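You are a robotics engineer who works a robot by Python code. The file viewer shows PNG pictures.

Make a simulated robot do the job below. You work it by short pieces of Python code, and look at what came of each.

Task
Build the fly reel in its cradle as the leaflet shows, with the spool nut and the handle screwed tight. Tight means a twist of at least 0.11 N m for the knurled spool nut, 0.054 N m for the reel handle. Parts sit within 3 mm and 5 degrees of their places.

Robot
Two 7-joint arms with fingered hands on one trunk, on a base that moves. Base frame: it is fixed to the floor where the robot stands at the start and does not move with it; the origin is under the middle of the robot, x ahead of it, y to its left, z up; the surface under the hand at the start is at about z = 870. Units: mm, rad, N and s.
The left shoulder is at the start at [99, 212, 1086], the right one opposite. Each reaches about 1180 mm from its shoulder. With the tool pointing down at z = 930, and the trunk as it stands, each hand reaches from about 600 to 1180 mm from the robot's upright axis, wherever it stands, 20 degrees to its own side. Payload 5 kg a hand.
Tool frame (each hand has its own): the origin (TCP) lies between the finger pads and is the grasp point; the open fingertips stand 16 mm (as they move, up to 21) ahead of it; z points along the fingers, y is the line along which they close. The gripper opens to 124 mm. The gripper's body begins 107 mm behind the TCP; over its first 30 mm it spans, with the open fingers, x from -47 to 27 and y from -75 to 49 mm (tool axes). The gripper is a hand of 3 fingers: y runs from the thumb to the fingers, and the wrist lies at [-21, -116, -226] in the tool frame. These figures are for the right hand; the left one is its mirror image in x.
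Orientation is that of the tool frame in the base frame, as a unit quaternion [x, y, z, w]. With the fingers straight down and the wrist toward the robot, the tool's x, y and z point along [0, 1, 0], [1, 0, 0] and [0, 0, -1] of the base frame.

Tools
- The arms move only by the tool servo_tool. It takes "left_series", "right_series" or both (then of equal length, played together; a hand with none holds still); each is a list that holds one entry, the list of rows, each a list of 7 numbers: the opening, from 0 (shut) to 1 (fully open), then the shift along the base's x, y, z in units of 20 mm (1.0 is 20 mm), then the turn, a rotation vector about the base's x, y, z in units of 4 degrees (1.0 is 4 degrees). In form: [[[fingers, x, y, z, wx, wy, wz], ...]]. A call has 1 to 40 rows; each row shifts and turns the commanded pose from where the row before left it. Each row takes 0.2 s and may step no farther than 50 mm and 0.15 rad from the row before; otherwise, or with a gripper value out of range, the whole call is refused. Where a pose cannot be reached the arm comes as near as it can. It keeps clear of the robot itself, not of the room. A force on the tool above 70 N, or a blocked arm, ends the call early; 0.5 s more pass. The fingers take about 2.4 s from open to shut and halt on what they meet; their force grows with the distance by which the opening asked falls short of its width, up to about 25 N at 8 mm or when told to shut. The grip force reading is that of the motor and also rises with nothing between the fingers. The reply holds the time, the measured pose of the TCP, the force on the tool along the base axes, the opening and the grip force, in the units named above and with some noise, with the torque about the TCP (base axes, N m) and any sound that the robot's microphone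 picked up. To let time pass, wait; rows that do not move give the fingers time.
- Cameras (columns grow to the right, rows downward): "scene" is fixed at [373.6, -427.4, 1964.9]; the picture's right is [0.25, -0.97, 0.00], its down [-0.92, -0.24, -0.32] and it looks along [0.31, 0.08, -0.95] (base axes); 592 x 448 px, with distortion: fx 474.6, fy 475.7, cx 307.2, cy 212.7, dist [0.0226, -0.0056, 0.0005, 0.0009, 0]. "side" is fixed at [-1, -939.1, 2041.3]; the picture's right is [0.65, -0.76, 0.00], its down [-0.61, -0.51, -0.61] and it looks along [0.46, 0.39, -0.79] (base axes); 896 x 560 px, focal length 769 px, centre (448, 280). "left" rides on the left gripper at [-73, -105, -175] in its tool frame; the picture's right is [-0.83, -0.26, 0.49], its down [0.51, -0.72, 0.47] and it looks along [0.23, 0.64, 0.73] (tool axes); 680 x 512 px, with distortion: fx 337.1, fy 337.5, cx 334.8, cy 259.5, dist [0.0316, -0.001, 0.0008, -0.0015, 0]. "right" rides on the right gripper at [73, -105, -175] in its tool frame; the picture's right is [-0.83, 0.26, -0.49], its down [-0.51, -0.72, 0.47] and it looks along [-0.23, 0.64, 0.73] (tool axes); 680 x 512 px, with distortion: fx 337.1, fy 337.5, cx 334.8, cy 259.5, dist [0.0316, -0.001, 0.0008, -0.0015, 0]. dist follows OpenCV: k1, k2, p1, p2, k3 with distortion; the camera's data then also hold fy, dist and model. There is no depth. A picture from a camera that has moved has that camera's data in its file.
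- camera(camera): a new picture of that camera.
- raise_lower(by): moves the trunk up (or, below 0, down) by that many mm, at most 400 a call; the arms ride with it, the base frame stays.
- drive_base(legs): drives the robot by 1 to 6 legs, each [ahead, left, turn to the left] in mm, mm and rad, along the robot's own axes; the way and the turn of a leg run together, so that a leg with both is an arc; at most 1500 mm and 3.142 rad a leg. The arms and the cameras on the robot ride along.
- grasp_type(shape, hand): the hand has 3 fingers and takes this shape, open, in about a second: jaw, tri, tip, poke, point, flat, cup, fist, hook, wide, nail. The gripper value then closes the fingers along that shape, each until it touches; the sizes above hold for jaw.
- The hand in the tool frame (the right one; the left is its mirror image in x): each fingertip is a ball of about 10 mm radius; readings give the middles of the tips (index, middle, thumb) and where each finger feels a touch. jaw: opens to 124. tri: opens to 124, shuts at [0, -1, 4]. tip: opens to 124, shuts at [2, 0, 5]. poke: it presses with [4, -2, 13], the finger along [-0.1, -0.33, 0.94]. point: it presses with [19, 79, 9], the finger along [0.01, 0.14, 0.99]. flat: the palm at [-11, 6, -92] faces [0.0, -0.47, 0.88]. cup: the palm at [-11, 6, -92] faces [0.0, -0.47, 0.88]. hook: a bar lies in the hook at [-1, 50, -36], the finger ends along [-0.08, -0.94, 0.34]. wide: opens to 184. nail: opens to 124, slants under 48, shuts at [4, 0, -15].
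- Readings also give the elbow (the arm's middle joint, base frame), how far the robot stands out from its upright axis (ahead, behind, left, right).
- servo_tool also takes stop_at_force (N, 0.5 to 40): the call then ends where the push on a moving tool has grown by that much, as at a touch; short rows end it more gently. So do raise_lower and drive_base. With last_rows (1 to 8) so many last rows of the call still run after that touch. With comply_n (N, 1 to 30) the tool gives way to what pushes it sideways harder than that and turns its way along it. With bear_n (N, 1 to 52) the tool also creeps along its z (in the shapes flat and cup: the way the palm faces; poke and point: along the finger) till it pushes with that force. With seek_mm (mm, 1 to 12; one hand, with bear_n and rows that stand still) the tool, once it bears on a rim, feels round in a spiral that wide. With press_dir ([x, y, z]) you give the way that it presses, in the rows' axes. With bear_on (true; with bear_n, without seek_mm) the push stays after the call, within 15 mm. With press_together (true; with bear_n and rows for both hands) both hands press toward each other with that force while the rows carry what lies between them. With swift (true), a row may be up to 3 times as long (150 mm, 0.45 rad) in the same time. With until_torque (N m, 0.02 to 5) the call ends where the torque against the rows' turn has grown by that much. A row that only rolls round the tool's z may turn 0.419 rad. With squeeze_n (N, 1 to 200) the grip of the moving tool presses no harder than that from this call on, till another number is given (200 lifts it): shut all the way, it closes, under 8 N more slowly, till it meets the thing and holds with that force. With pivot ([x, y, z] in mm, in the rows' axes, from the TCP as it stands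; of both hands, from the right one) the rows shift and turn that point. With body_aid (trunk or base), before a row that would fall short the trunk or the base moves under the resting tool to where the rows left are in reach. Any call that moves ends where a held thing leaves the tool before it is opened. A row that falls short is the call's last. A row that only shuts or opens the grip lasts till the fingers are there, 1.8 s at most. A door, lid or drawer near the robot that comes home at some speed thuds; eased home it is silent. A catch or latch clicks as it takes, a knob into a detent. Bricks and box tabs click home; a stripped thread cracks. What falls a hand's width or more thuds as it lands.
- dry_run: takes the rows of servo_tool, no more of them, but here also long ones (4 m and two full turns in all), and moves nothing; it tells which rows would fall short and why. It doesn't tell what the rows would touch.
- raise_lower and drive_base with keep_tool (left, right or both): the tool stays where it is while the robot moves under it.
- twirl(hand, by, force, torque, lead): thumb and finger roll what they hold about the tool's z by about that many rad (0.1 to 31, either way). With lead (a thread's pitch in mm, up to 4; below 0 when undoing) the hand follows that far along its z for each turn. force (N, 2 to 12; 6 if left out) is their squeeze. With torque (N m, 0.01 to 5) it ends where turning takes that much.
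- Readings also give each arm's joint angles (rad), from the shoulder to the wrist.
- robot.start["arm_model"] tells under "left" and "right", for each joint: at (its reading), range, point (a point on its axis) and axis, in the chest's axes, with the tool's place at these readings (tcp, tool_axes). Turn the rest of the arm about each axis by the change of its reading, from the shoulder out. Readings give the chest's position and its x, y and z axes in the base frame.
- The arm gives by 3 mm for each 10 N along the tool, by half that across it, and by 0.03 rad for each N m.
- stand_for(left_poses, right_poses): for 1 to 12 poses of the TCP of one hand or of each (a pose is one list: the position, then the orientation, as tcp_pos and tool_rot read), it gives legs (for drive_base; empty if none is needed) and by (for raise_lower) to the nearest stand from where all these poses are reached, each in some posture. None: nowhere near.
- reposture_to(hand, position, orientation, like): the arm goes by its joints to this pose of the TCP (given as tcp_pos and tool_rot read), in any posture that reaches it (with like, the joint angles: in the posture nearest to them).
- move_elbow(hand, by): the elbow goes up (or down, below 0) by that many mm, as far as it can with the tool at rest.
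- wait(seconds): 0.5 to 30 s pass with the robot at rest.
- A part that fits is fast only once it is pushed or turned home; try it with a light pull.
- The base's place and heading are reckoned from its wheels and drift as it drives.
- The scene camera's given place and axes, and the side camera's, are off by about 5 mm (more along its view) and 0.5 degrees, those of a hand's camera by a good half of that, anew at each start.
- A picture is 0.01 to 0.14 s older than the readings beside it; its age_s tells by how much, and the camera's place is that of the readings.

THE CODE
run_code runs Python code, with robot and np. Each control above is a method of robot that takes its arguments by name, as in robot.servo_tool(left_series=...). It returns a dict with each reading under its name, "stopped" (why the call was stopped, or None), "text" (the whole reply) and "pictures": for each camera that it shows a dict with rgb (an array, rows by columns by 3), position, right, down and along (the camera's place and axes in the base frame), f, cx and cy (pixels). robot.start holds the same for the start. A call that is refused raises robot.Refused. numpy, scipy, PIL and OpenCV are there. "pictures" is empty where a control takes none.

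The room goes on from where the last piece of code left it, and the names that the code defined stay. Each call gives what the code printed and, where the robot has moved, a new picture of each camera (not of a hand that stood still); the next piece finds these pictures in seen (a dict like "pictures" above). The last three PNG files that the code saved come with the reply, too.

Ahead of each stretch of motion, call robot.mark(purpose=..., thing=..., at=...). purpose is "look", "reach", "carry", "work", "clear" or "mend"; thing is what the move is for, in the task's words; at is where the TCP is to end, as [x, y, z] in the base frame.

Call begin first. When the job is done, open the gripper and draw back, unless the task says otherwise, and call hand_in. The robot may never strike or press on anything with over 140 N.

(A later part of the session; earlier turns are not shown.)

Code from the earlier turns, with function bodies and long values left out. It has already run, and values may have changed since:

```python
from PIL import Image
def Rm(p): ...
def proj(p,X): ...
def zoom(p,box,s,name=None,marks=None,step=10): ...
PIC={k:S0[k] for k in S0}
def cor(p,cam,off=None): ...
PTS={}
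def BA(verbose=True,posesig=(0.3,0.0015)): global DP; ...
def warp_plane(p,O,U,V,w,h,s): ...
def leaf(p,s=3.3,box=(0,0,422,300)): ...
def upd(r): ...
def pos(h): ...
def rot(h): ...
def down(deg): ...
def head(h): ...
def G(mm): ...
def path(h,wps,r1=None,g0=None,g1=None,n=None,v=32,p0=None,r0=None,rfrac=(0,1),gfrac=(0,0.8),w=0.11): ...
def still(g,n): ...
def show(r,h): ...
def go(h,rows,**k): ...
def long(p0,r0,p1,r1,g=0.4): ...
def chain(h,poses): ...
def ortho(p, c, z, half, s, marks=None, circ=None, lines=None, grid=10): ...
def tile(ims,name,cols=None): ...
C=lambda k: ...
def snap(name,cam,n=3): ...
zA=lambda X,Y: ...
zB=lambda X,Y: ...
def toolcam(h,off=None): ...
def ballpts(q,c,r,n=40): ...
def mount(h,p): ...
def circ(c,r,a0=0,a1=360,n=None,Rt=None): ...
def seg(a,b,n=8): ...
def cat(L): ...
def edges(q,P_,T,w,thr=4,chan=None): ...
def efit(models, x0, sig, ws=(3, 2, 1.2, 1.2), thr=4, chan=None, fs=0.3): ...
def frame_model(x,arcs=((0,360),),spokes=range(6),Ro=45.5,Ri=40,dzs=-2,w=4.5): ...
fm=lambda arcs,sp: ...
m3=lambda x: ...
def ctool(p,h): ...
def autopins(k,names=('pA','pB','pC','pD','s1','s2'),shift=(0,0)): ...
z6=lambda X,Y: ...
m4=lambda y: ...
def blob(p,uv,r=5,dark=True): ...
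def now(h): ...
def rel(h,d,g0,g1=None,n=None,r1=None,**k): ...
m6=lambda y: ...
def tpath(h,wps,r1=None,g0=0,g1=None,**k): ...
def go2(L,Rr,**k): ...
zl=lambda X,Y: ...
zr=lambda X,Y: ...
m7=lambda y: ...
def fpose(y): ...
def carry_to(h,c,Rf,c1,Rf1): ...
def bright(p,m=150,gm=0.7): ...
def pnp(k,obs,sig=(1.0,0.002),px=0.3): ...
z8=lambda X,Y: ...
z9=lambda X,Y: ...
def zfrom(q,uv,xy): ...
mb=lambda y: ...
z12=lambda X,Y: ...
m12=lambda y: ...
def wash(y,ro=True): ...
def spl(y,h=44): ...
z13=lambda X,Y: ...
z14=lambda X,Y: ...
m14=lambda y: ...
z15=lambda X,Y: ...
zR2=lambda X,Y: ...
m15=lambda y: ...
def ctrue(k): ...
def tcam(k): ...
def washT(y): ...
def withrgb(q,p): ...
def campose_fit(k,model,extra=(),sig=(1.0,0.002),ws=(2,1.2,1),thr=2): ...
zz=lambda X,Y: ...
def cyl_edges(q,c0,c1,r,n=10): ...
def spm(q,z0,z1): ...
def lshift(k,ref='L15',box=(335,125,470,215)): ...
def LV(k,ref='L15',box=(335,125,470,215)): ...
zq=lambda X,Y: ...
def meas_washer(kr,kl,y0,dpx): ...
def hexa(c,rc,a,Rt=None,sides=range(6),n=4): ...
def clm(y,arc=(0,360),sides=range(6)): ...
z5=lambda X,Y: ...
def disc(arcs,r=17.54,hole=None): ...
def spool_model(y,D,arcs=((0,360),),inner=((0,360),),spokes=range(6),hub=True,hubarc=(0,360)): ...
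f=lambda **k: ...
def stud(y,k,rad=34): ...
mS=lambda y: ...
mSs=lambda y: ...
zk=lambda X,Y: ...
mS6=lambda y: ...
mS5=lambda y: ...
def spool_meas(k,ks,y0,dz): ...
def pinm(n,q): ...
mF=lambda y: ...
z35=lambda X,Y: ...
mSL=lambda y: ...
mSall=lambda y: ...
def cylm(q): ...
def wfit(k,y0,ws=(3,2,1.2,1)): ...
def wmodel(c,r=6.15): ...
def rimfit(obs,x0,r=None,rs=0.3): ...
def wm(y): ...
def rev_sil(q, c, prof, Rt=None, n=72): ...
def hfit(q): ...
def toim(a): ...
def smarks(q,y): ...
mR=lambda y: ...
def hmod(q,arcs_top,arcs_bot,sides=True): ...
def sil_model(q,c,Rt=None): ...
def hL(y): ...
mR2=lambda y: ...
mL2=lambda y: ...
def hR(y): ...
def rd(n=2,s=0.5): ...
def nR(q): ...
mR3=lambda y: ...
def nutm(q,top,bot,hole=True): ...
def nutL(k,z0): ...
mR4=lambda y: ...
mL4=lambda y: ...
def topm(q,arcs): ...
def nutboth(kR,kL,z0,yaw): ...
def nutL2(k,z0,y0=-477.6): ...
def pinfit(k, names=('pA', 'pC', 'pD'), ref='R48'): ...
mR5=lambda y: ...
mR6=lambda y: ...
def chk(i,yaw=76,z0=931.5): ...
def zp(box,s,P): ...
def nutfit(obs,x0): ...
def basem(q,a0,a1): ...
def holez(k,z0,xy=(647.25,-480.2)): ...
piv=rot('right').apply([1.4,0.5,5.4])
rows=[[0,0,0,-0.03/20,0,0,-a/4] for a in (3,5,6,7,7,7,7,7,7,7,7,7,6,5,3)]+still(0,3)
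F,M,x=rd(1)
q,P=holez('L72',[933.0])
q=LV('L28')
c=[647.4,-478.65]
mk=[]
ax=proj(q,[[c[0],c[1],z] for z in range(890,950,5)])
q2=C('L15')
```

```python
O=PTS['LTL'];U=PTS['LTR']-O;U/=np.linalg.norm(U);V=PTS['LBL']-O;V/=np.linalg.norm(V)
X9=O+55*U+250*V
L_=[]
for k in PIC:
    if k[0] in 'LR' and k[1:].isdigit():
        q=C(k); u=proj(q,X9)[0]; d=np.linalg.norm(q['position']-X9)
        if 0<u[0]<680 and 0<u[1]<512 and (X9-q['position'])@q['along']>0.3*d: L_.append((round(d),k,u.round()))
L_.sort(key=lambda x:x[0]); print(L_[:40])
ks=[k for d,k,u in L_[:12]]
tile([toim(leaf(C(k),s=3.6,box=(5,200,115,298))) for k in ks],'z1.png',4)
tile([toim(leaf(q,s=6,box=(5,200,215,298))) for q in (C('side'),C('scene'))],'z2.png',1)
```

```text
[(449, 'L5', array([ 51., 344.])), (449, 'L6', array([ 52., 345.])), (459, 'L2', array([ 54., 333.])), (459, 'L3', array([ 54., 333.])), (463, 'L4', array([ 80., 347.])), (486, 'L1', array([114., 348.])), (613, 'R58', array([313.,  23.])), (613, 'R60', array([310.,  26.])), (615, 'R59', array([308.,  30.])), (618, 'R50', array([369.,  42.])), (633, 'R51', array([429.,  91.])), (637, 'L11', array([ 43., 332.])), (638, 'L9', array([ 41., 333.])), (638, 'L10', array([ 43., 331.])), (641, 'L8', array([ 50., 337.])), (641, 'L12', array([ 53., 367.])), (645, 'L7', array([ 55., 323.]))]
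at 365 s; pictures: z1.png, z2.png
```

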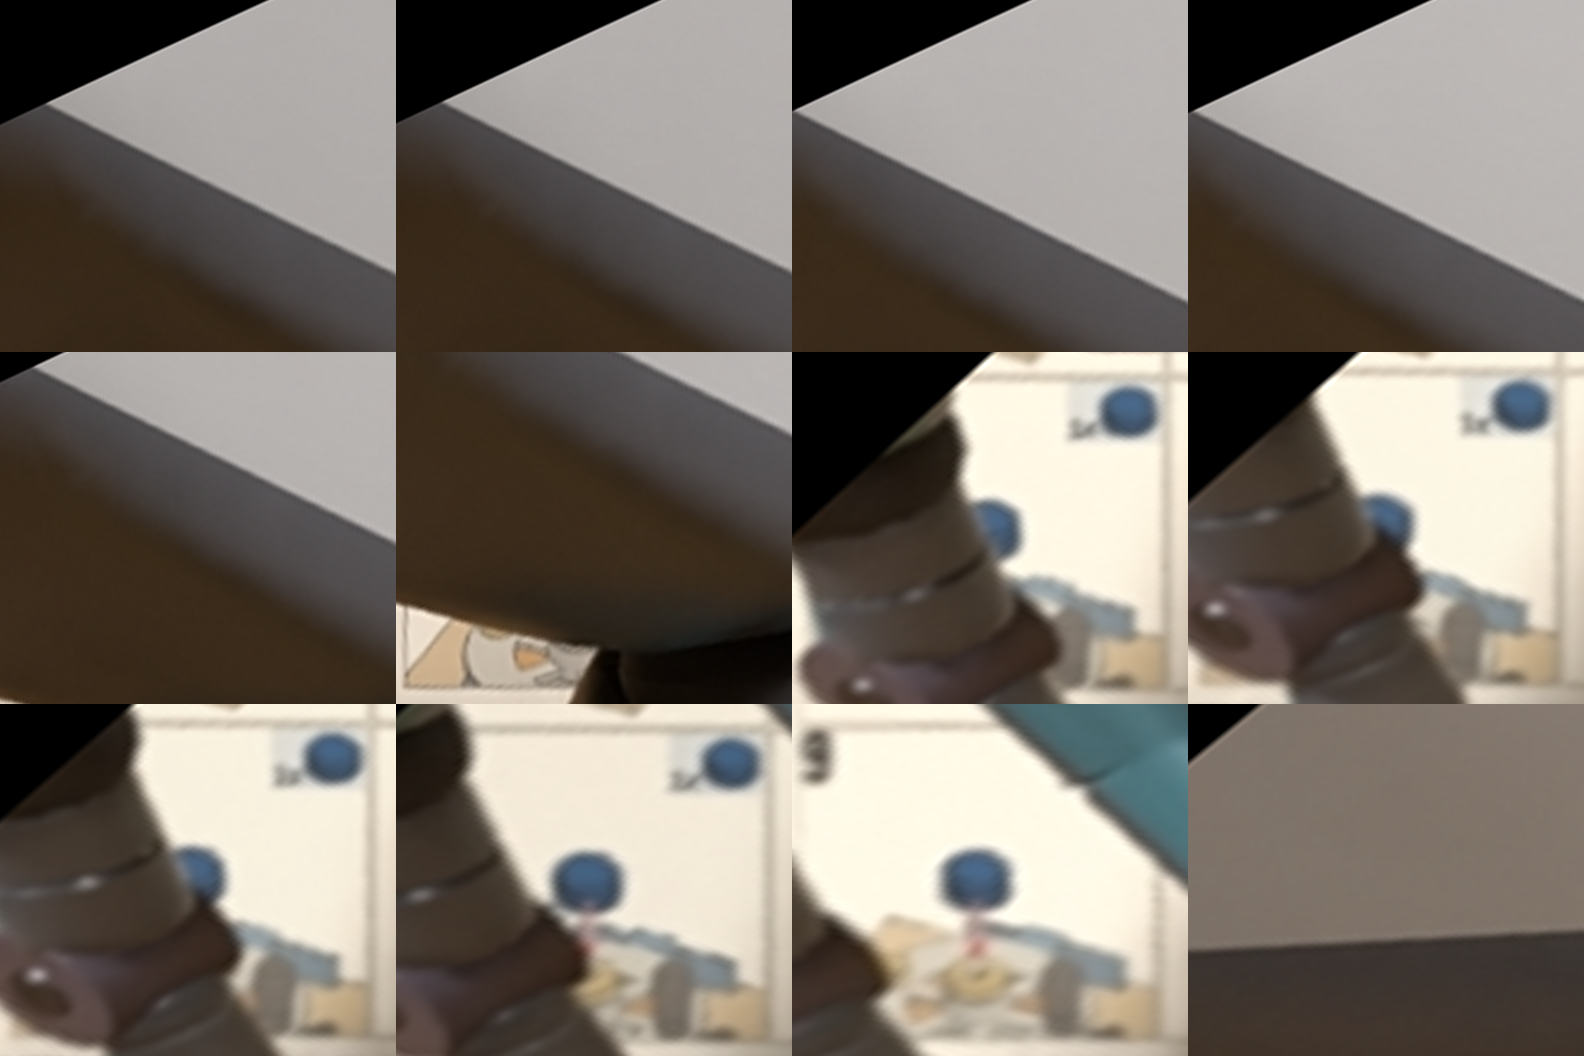

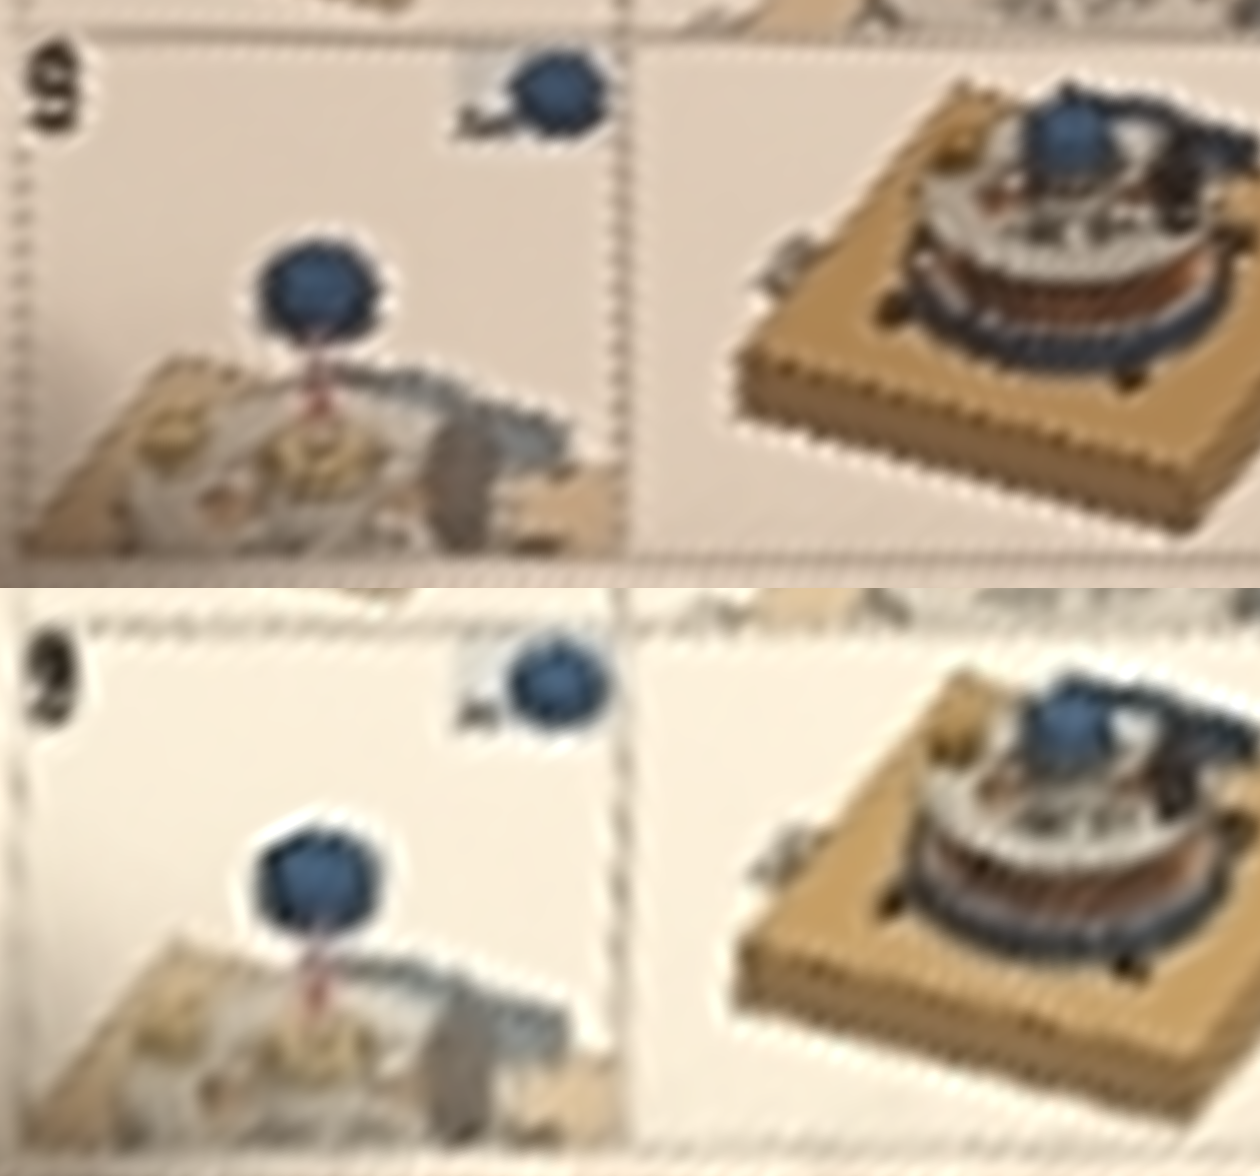

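```python
a=toim(leaf(C('R51'),s=11,box=(20,250,110,297)))
b=toim(leaf(C('side'),s=11,box=(20,250,110,297)))
c_=toim(leaf(C('R39'),s=11,box=(320,162,410,209)))
d_=toim(leaf(C('side'),s=11,box=(320,162,410,209)))
tile([a,b,c_,d_],'z1.png',2)
print([k for k in PIC if k[0] in 'SC'])
tile([toim(leaf(withrgb(C('side'),PIC[k]),s=5,box=(20,230,110,297))) for k in ('S1','S2','S3','S4','S5','S6','S8','S9')],'z2.png',4)
```

```text
['S1', 'C1', 'S2', 'C2', 'S3', 'S4', 'C4', 'S5', 'S6', 'S7', 'S8', 'S9', 'C9', 'S10', 'S11', 'S12', 'S13']
at 365 s; pictures: z1.png, z2.png
```

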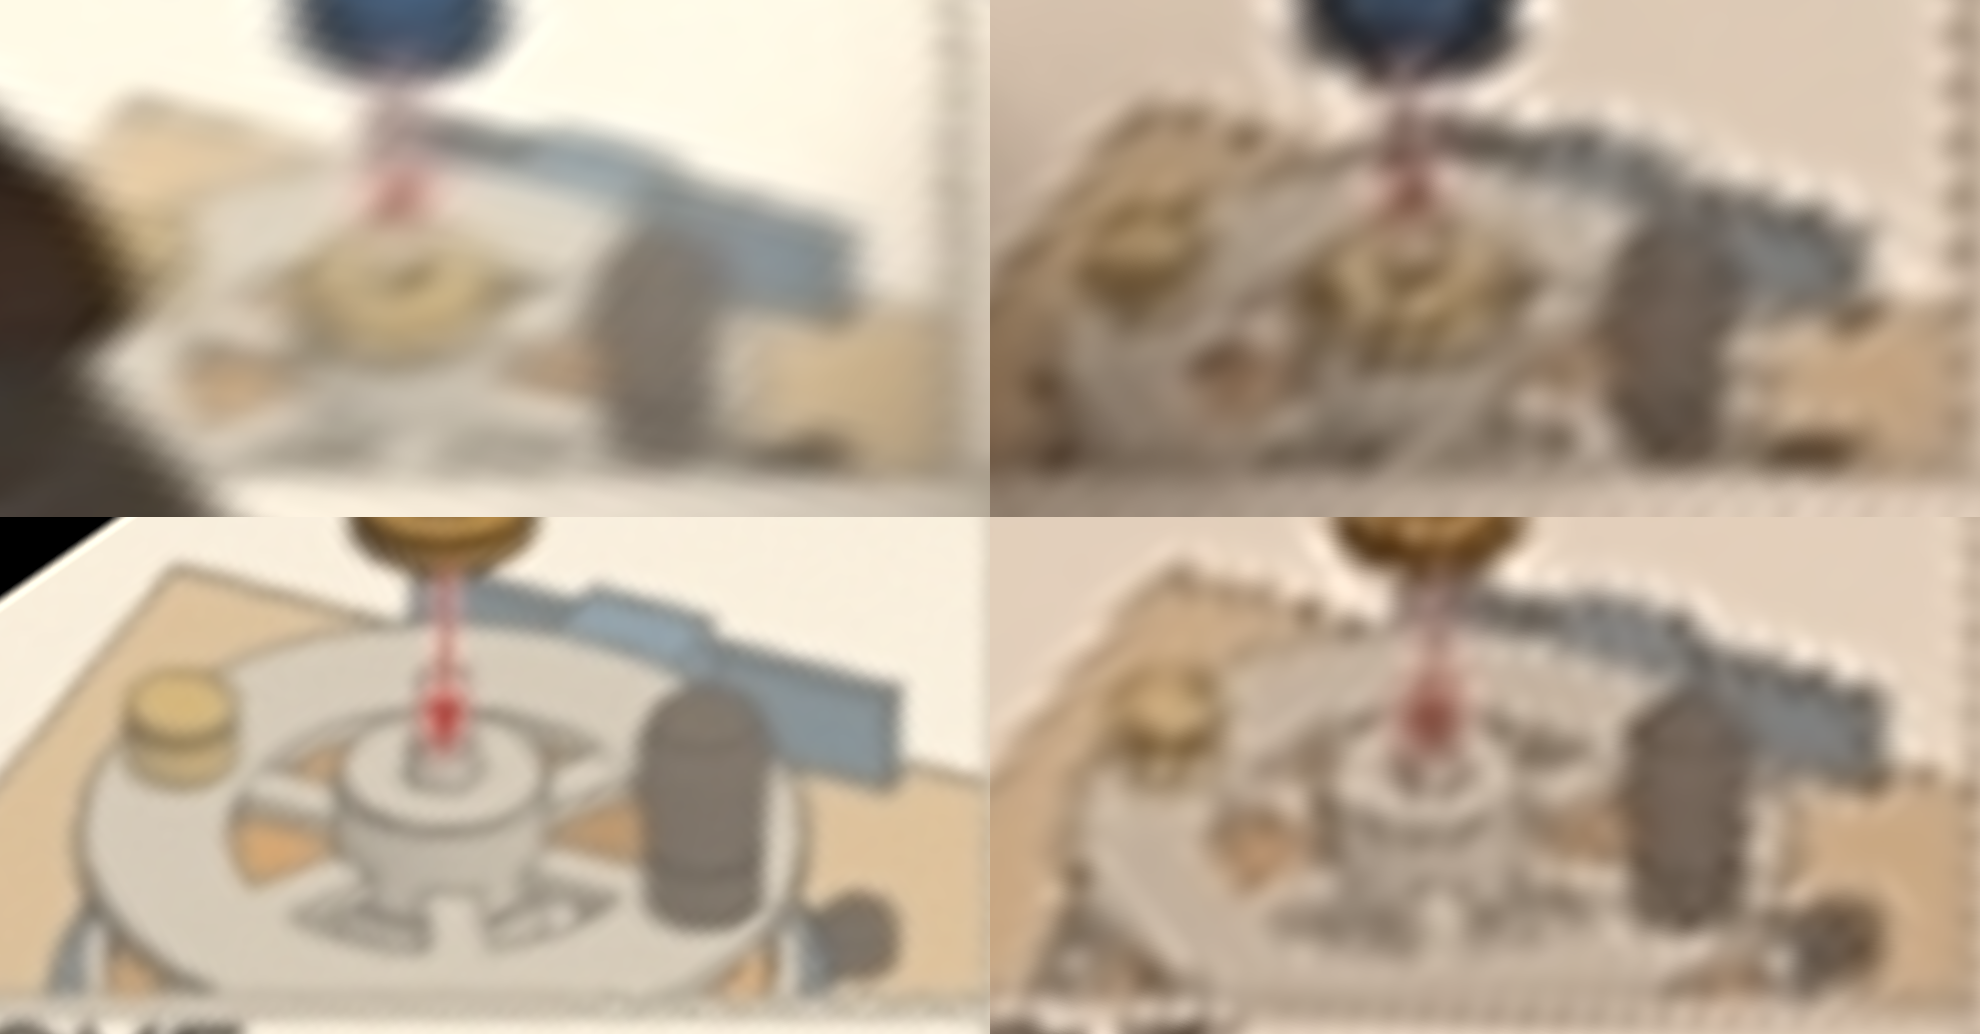

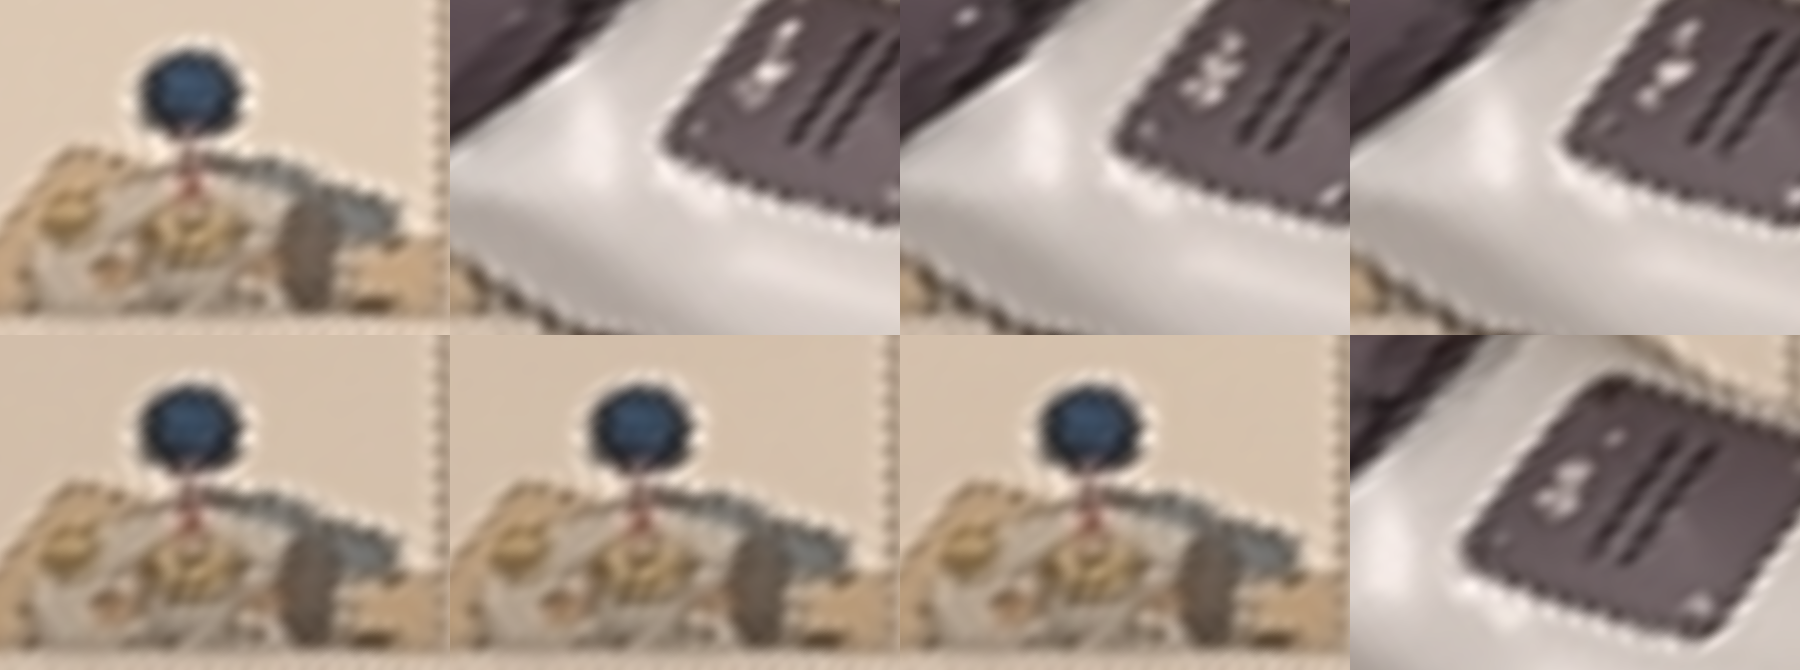

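```python
robot.mark(purpose="mend",thing="spool nut: let it settle on its thread",at=[647,-481,943])
piv=rot('right').apply([1.4,0.5,5.4])
A=np.array([3,6,8,8,8,8,8,8,8,8,8,8,8,6,5,3,2,1.0]);A*=(46.5+65.84)/A.sum()
rows=[[0,0,0,0,0,0,a/4] for a in A]+[[0,0,0,0,0,0,-a/4] for a in (3,6,8,8,6,3)]
r=go('right',rows,pivot=list(piv))
snap('R63','right',4);snap('L73','left',4)
qR=C('R63')
yR=efit([(qR,mR6)],[647,-479,921.7,75,0,0],[2,2,0.2,4,0.2,0.2],ws=(4,3,2,1.2))
q,P=holez('L73',[934.4])
zoom(qR,(230,260,380,430),6,'z1.png',marks=list(proj(qR,mR6(yR)[0])))
zoom(bright(q,200,0.8),(345,98,390,143),20,'z2.png',step=5,marks=list(P[0]))
```

```text
stopped: None | t 369.9
right [ 646.7 -480.7  941.8] head 12.43 tilt [3.49 0.87] F [-0.8, 0.0, -0.3] M [-0.01, -0.02, 0.01] gap 14.3 gf 6.1 tips [[3.3, 15.2, 5.5], [-13.0, -3.5, -70.7], [0.0, -16.0, 3.6]]
  > right_touch: [[1.9, 10.1, 4.0], -, [1.1, -10.4, 3.2]]
  > right joints allow a turn about the tool's z of: [2.967, -3.316]
fit [ 646.96 -478.69  921.63   77.12    0.08    0.08] +- [0.14 0.13 0.23 0.39 0.25 0.25] n 53 med|r| 0.30
at 370 s; pictures: scene, right, side, z1.png, z2.png
```

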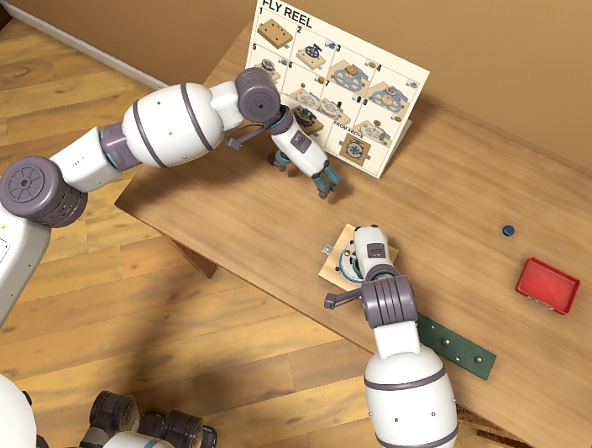

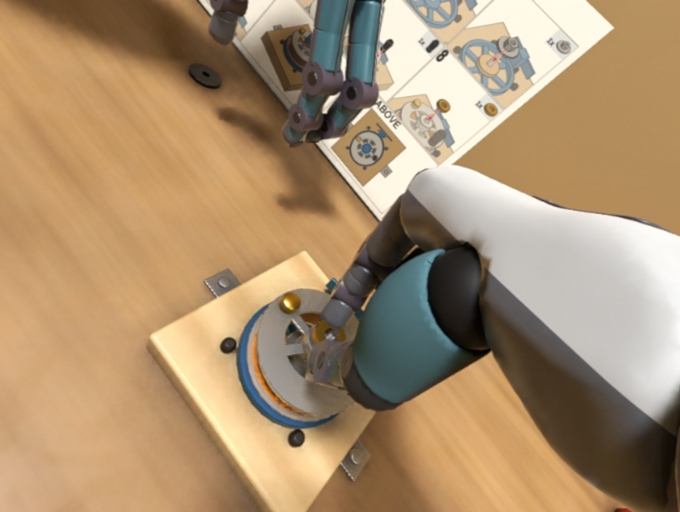

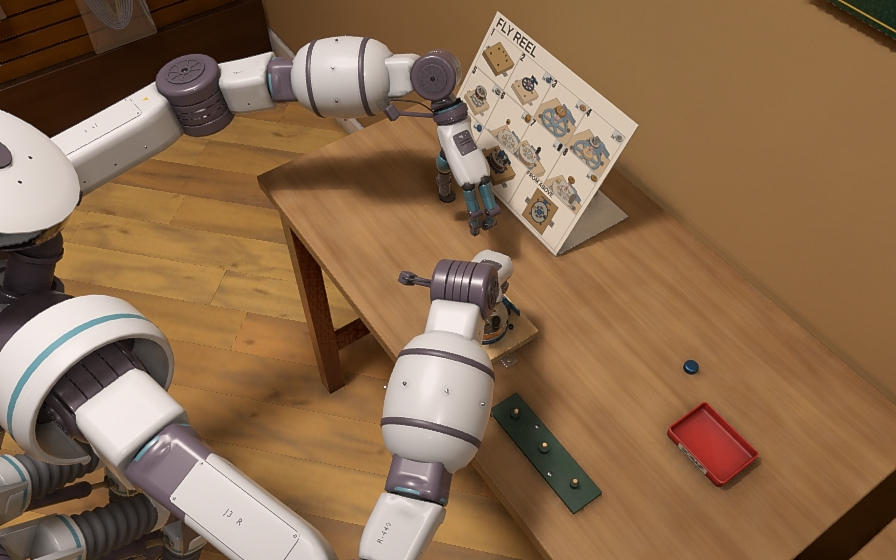

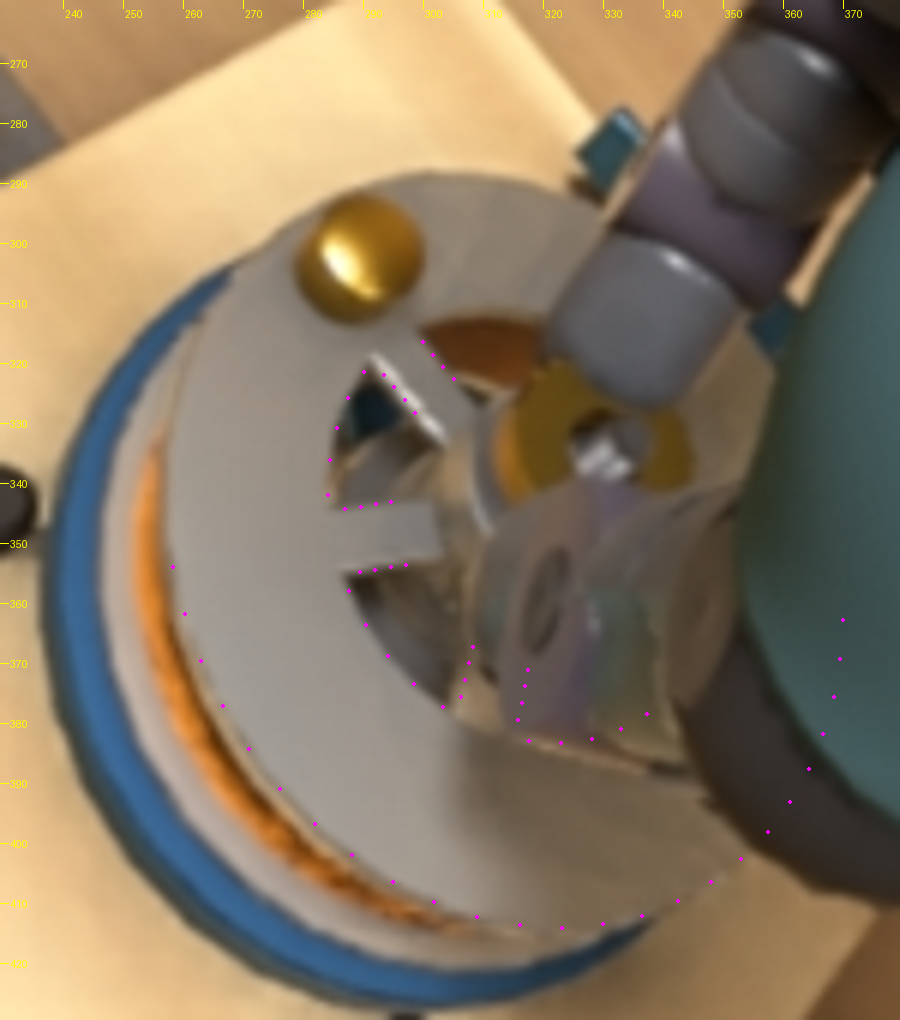

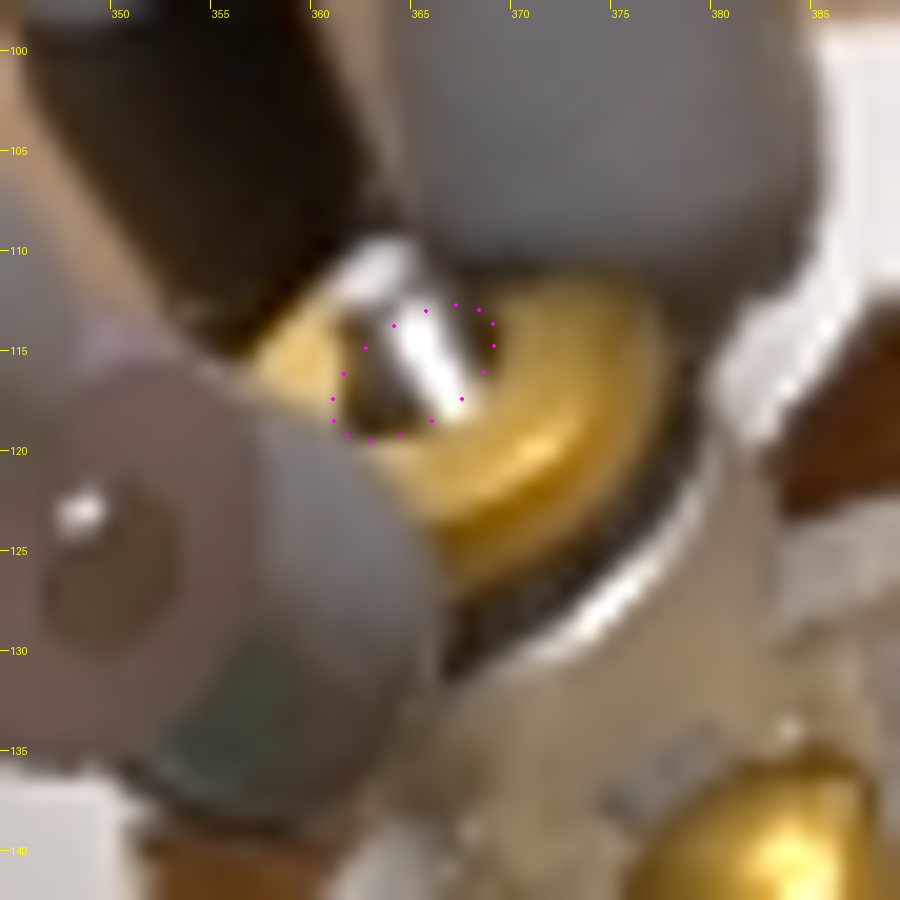

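```python
r=go('right',still(G(25),3))
snap('R64','right',4);snap('L74','left',4)
q,P=holez('L74',[934.4,931.0])
zoom(bright(PIC['R64'],170,0.9),(290,300,370,370),11,'z1.png')
zoom(bright(q,200,0.8),(345,98,390,143),20,'z2.png',step=5,marks=list(np.vstack(P)))
```

```text
stopped: None | t 371.8
right [ 646.7 -480.8  941.6] head 12.59 tilt [3.51 0.71] F [-0.3, -0.3, -0.1] M [0.0, -0.02, -0.02] gap 25.7 gf 0.2 tips [[1.7, 21.7, 5.4], [-13.0, -5.0, -57.2], [-0.5, -23.1, 2.5]]
  > left_mean force: [0.02, -0.12, -0.08]
  > right_mean force: [0.08, 0.0, -0.13]
  > right joints allow a turn about the tool's z of: [2.967, -3.316]
at 372 s; pictures: scene, right, side, z1.png, z2.png
```

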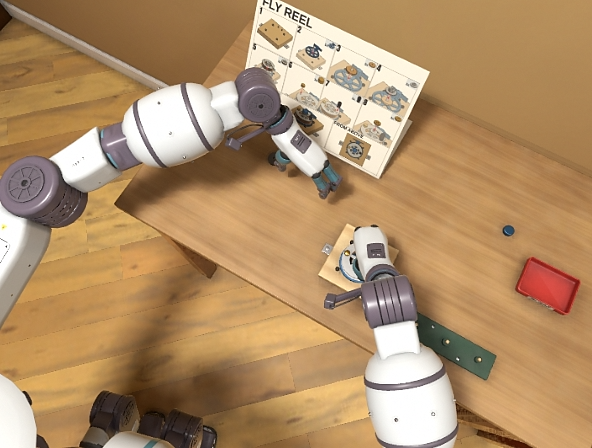

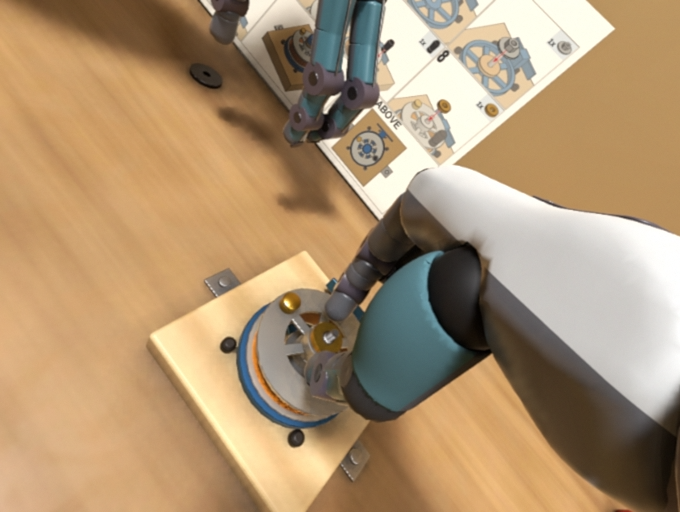

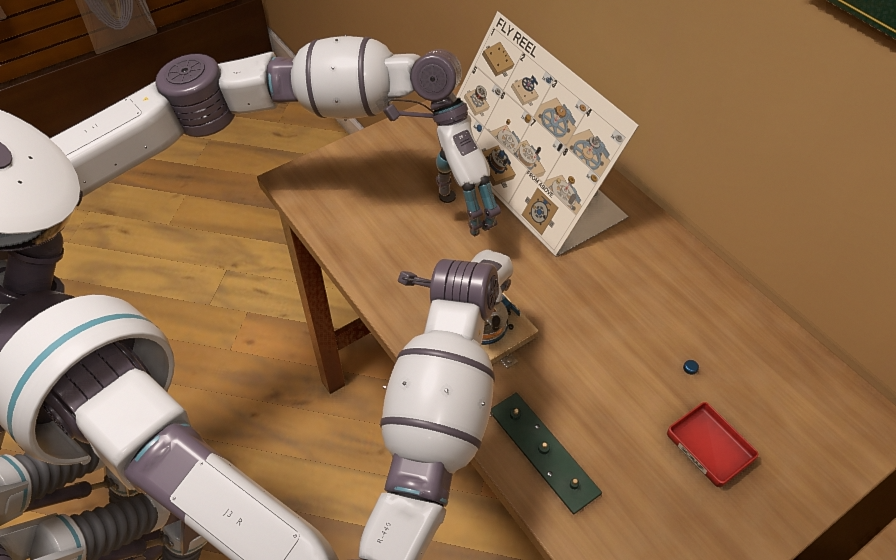

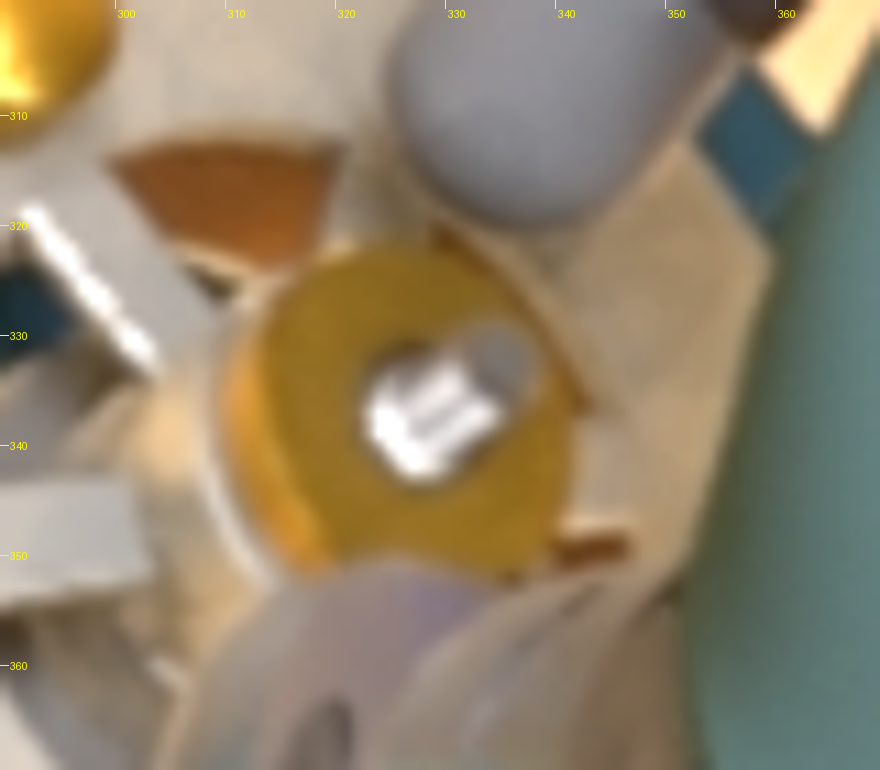

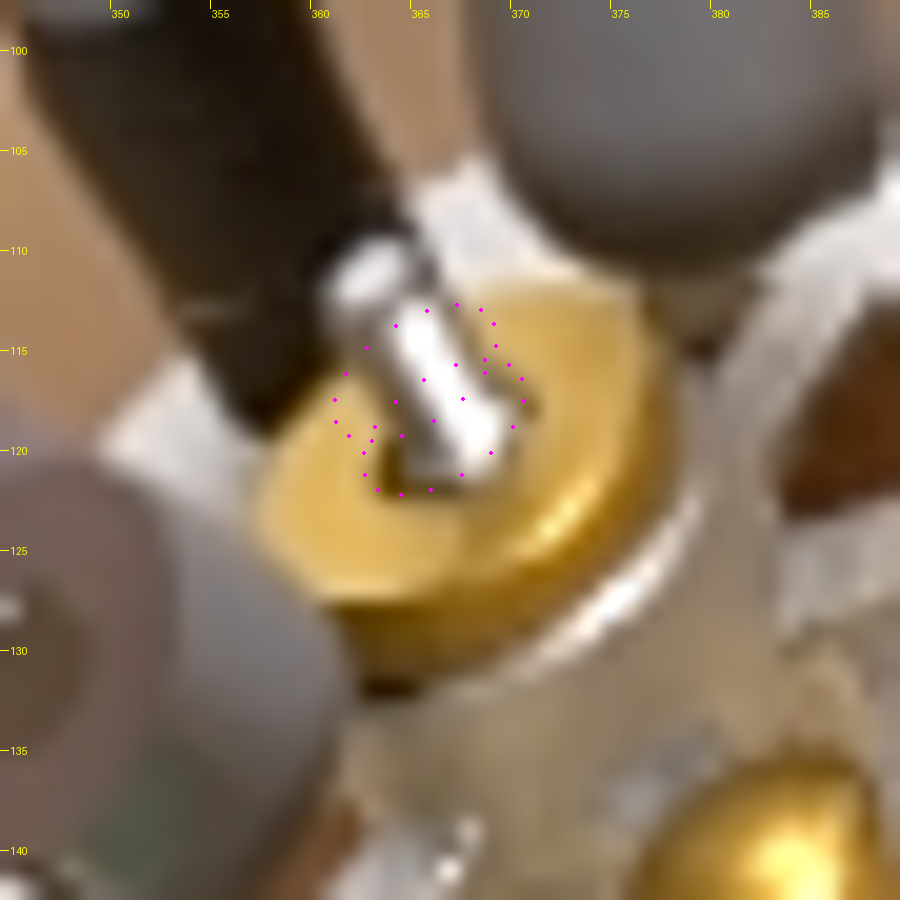

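```python
ims=[zoom(bright(PIC[k],190,0.85),(306,314,348,358),11,step=5) for k in ('R41','R53','R54','R55')]
tile(ims,'z1.png',4)
ims=[zoom(bright(PIC[k],220,0.85),(354,105,386,137),14.5,step=5) for k in ('L51','L53','L54','L64')]
tile(ims,'z2.png',4)
ims=[zoom(bright(PIC[k],150,0.7),(340,84,374,124),13.5,step=5) for k in ('L41','L42','L45','L48')]
tile(ims,'z3.png',4)
```

```text
at 372 s; pictures: z1.png, z2.png, z3.png
```

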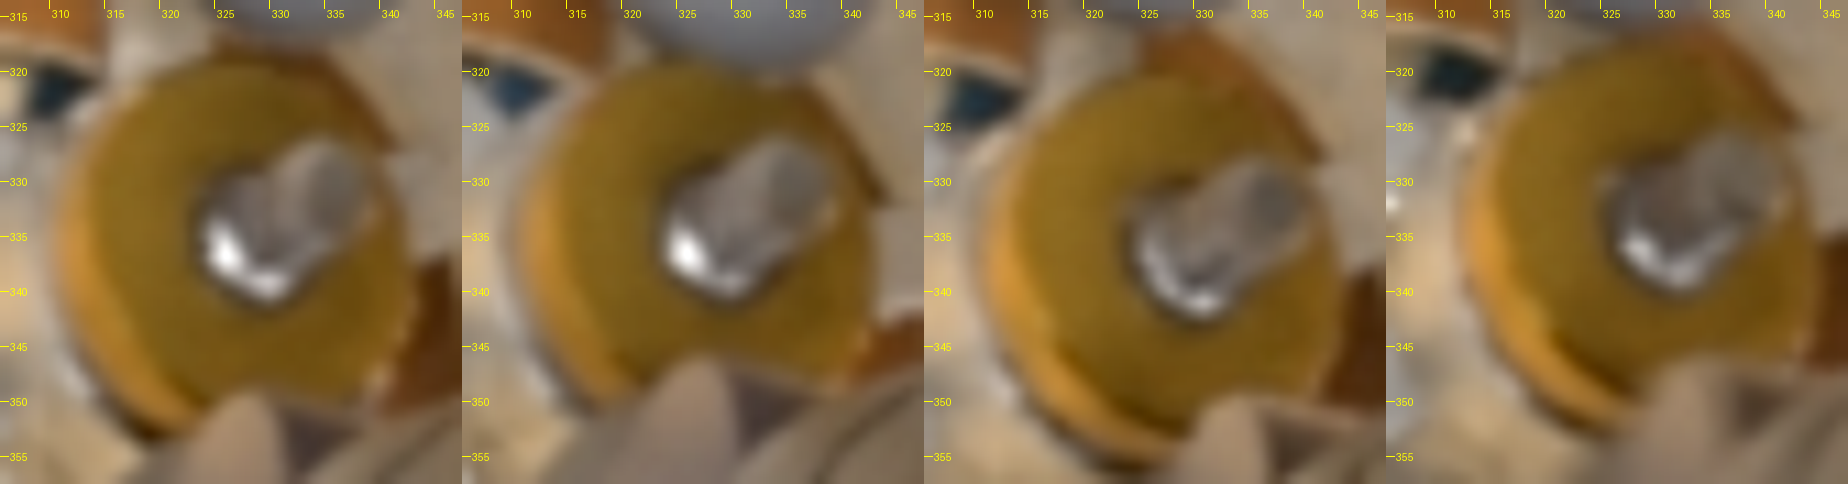

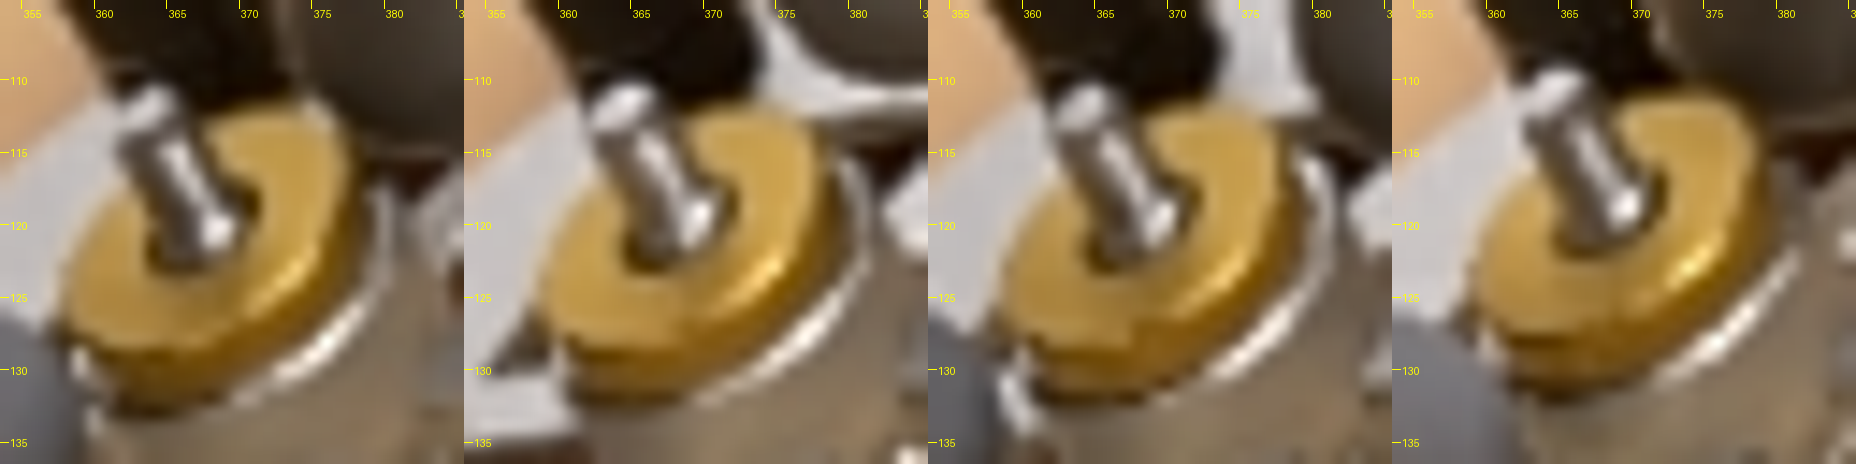

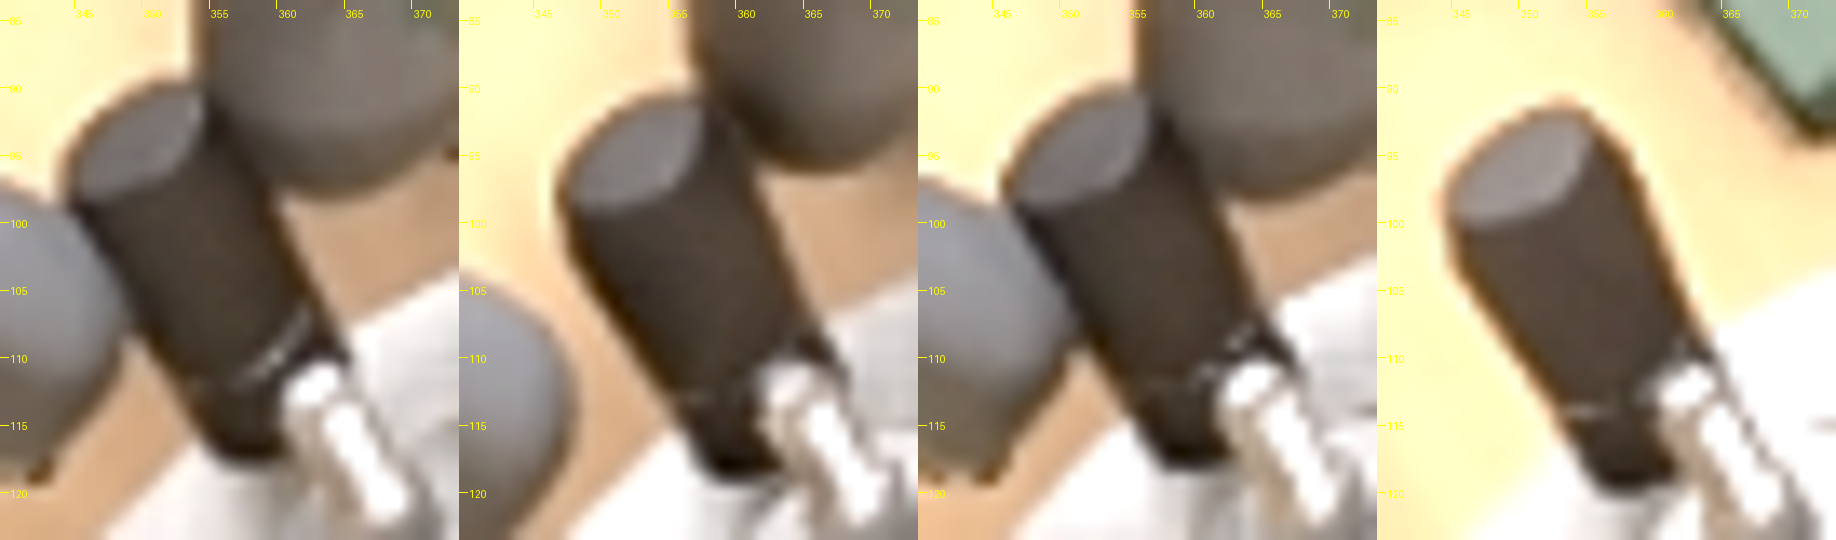

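```python
print([k for k in PIC.keys()])
print(now('right'))
```

```text
['scene', 'side', 'left', 'right', 'L1', 'L2', 'L3', 'L4', 'L5', 'L6', 'L7', 'R1', 'L8', 'L9', 'L10', 'L11', 'L12', 'S1', 'C1', 'L13', 'L14', 'L15', 'R2', 'S2', 'C2', 'R3', 'L16', 'R4', 'R5', 'R6', 'L17', 'S3', 'R7', 'L18', 'R8', 'L19', 'R9', 'L20', 'R10', 'L21', 'R11', 'L22', 'R12', 'L23', 'R13', 'L24', 'R14', 'L25', 'R15', 'L26', 'R16', 'L27', 'R17', 'R18', 'L28', 'S4', 'C4', 'L29', 'L30', 'L31', 'S5', 'L32', 'S6', 'L33', 'S7', 'L34', 'S8', 'L35', 'S9', 'C9', 'R19', 'R20', 'R21', 'L36', 'S10', 'R22', 'L37', 'R23', 'L38', 'R24', 'L39', 'S11', 'R25', 'R26', 'R27', 'L40', 'S12', 'R28', 'L41', 'R29', 'L42', 'R30', 'L43', 'R31', 'L44', 'R32', 'L45', 'R33', 'L46', 'R34', 'L47', 'R35', 'L48', 'S13', 'R36', 'R37', 'R38', 'R39', 'L49', 'R40', 'L50', 'R41', 'L51', 'R42', 'L52', 'R43', 'L53', 'R44', 'L54', 'R45', 'L55', 'R46', 'L56', 'R47', 'L57', 'R48', 'L58', 'R49', 'L59', 'R50', 'L60', 'R51', 'L61', 'R52', 'L62', 'R53', 'L63', 'R54', 'L64', 'R55', 'L65', 'R56', 'R57', 'L67', 'R58', 'L68', 'R58b', 'L68b', 'R59', 'L69', 'R60', 'L70', 'R61', 'L71', 'R62', 'L72', 'R63', 'L73', 'R64', 'L74']
(array([ 646.59, -479.1 ,  943.46]), Rotation.from_matrix(array([[-0.22,  0.97,  0.06],
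                            [ 0.98,  0.22,  0.01],
                            [ 0.  ,  0.06, -1.  ]])))
at 372 s; pictures: none, as the robot has not moved
```

```python
for k in ['L11','L9']:
    im=leaf(C(k))
    print(type(im), getattr(im,'shape',None))
    Image.fromarray(np.asarray(im)).save('lf_%s.png'%k)
Image.fromarray(PIC['L11']['rgb']).resize((1360,1024),Image.BICUBIC).save('l11.png')
```

```text
<class 'numpy.ndarray'> (990, 1392, 3)
<class 'numpy.ndarray'> (990, 1392, 3)
at 372 s; pictures: lf_L11.png, lf_L9.png, l11.png
```

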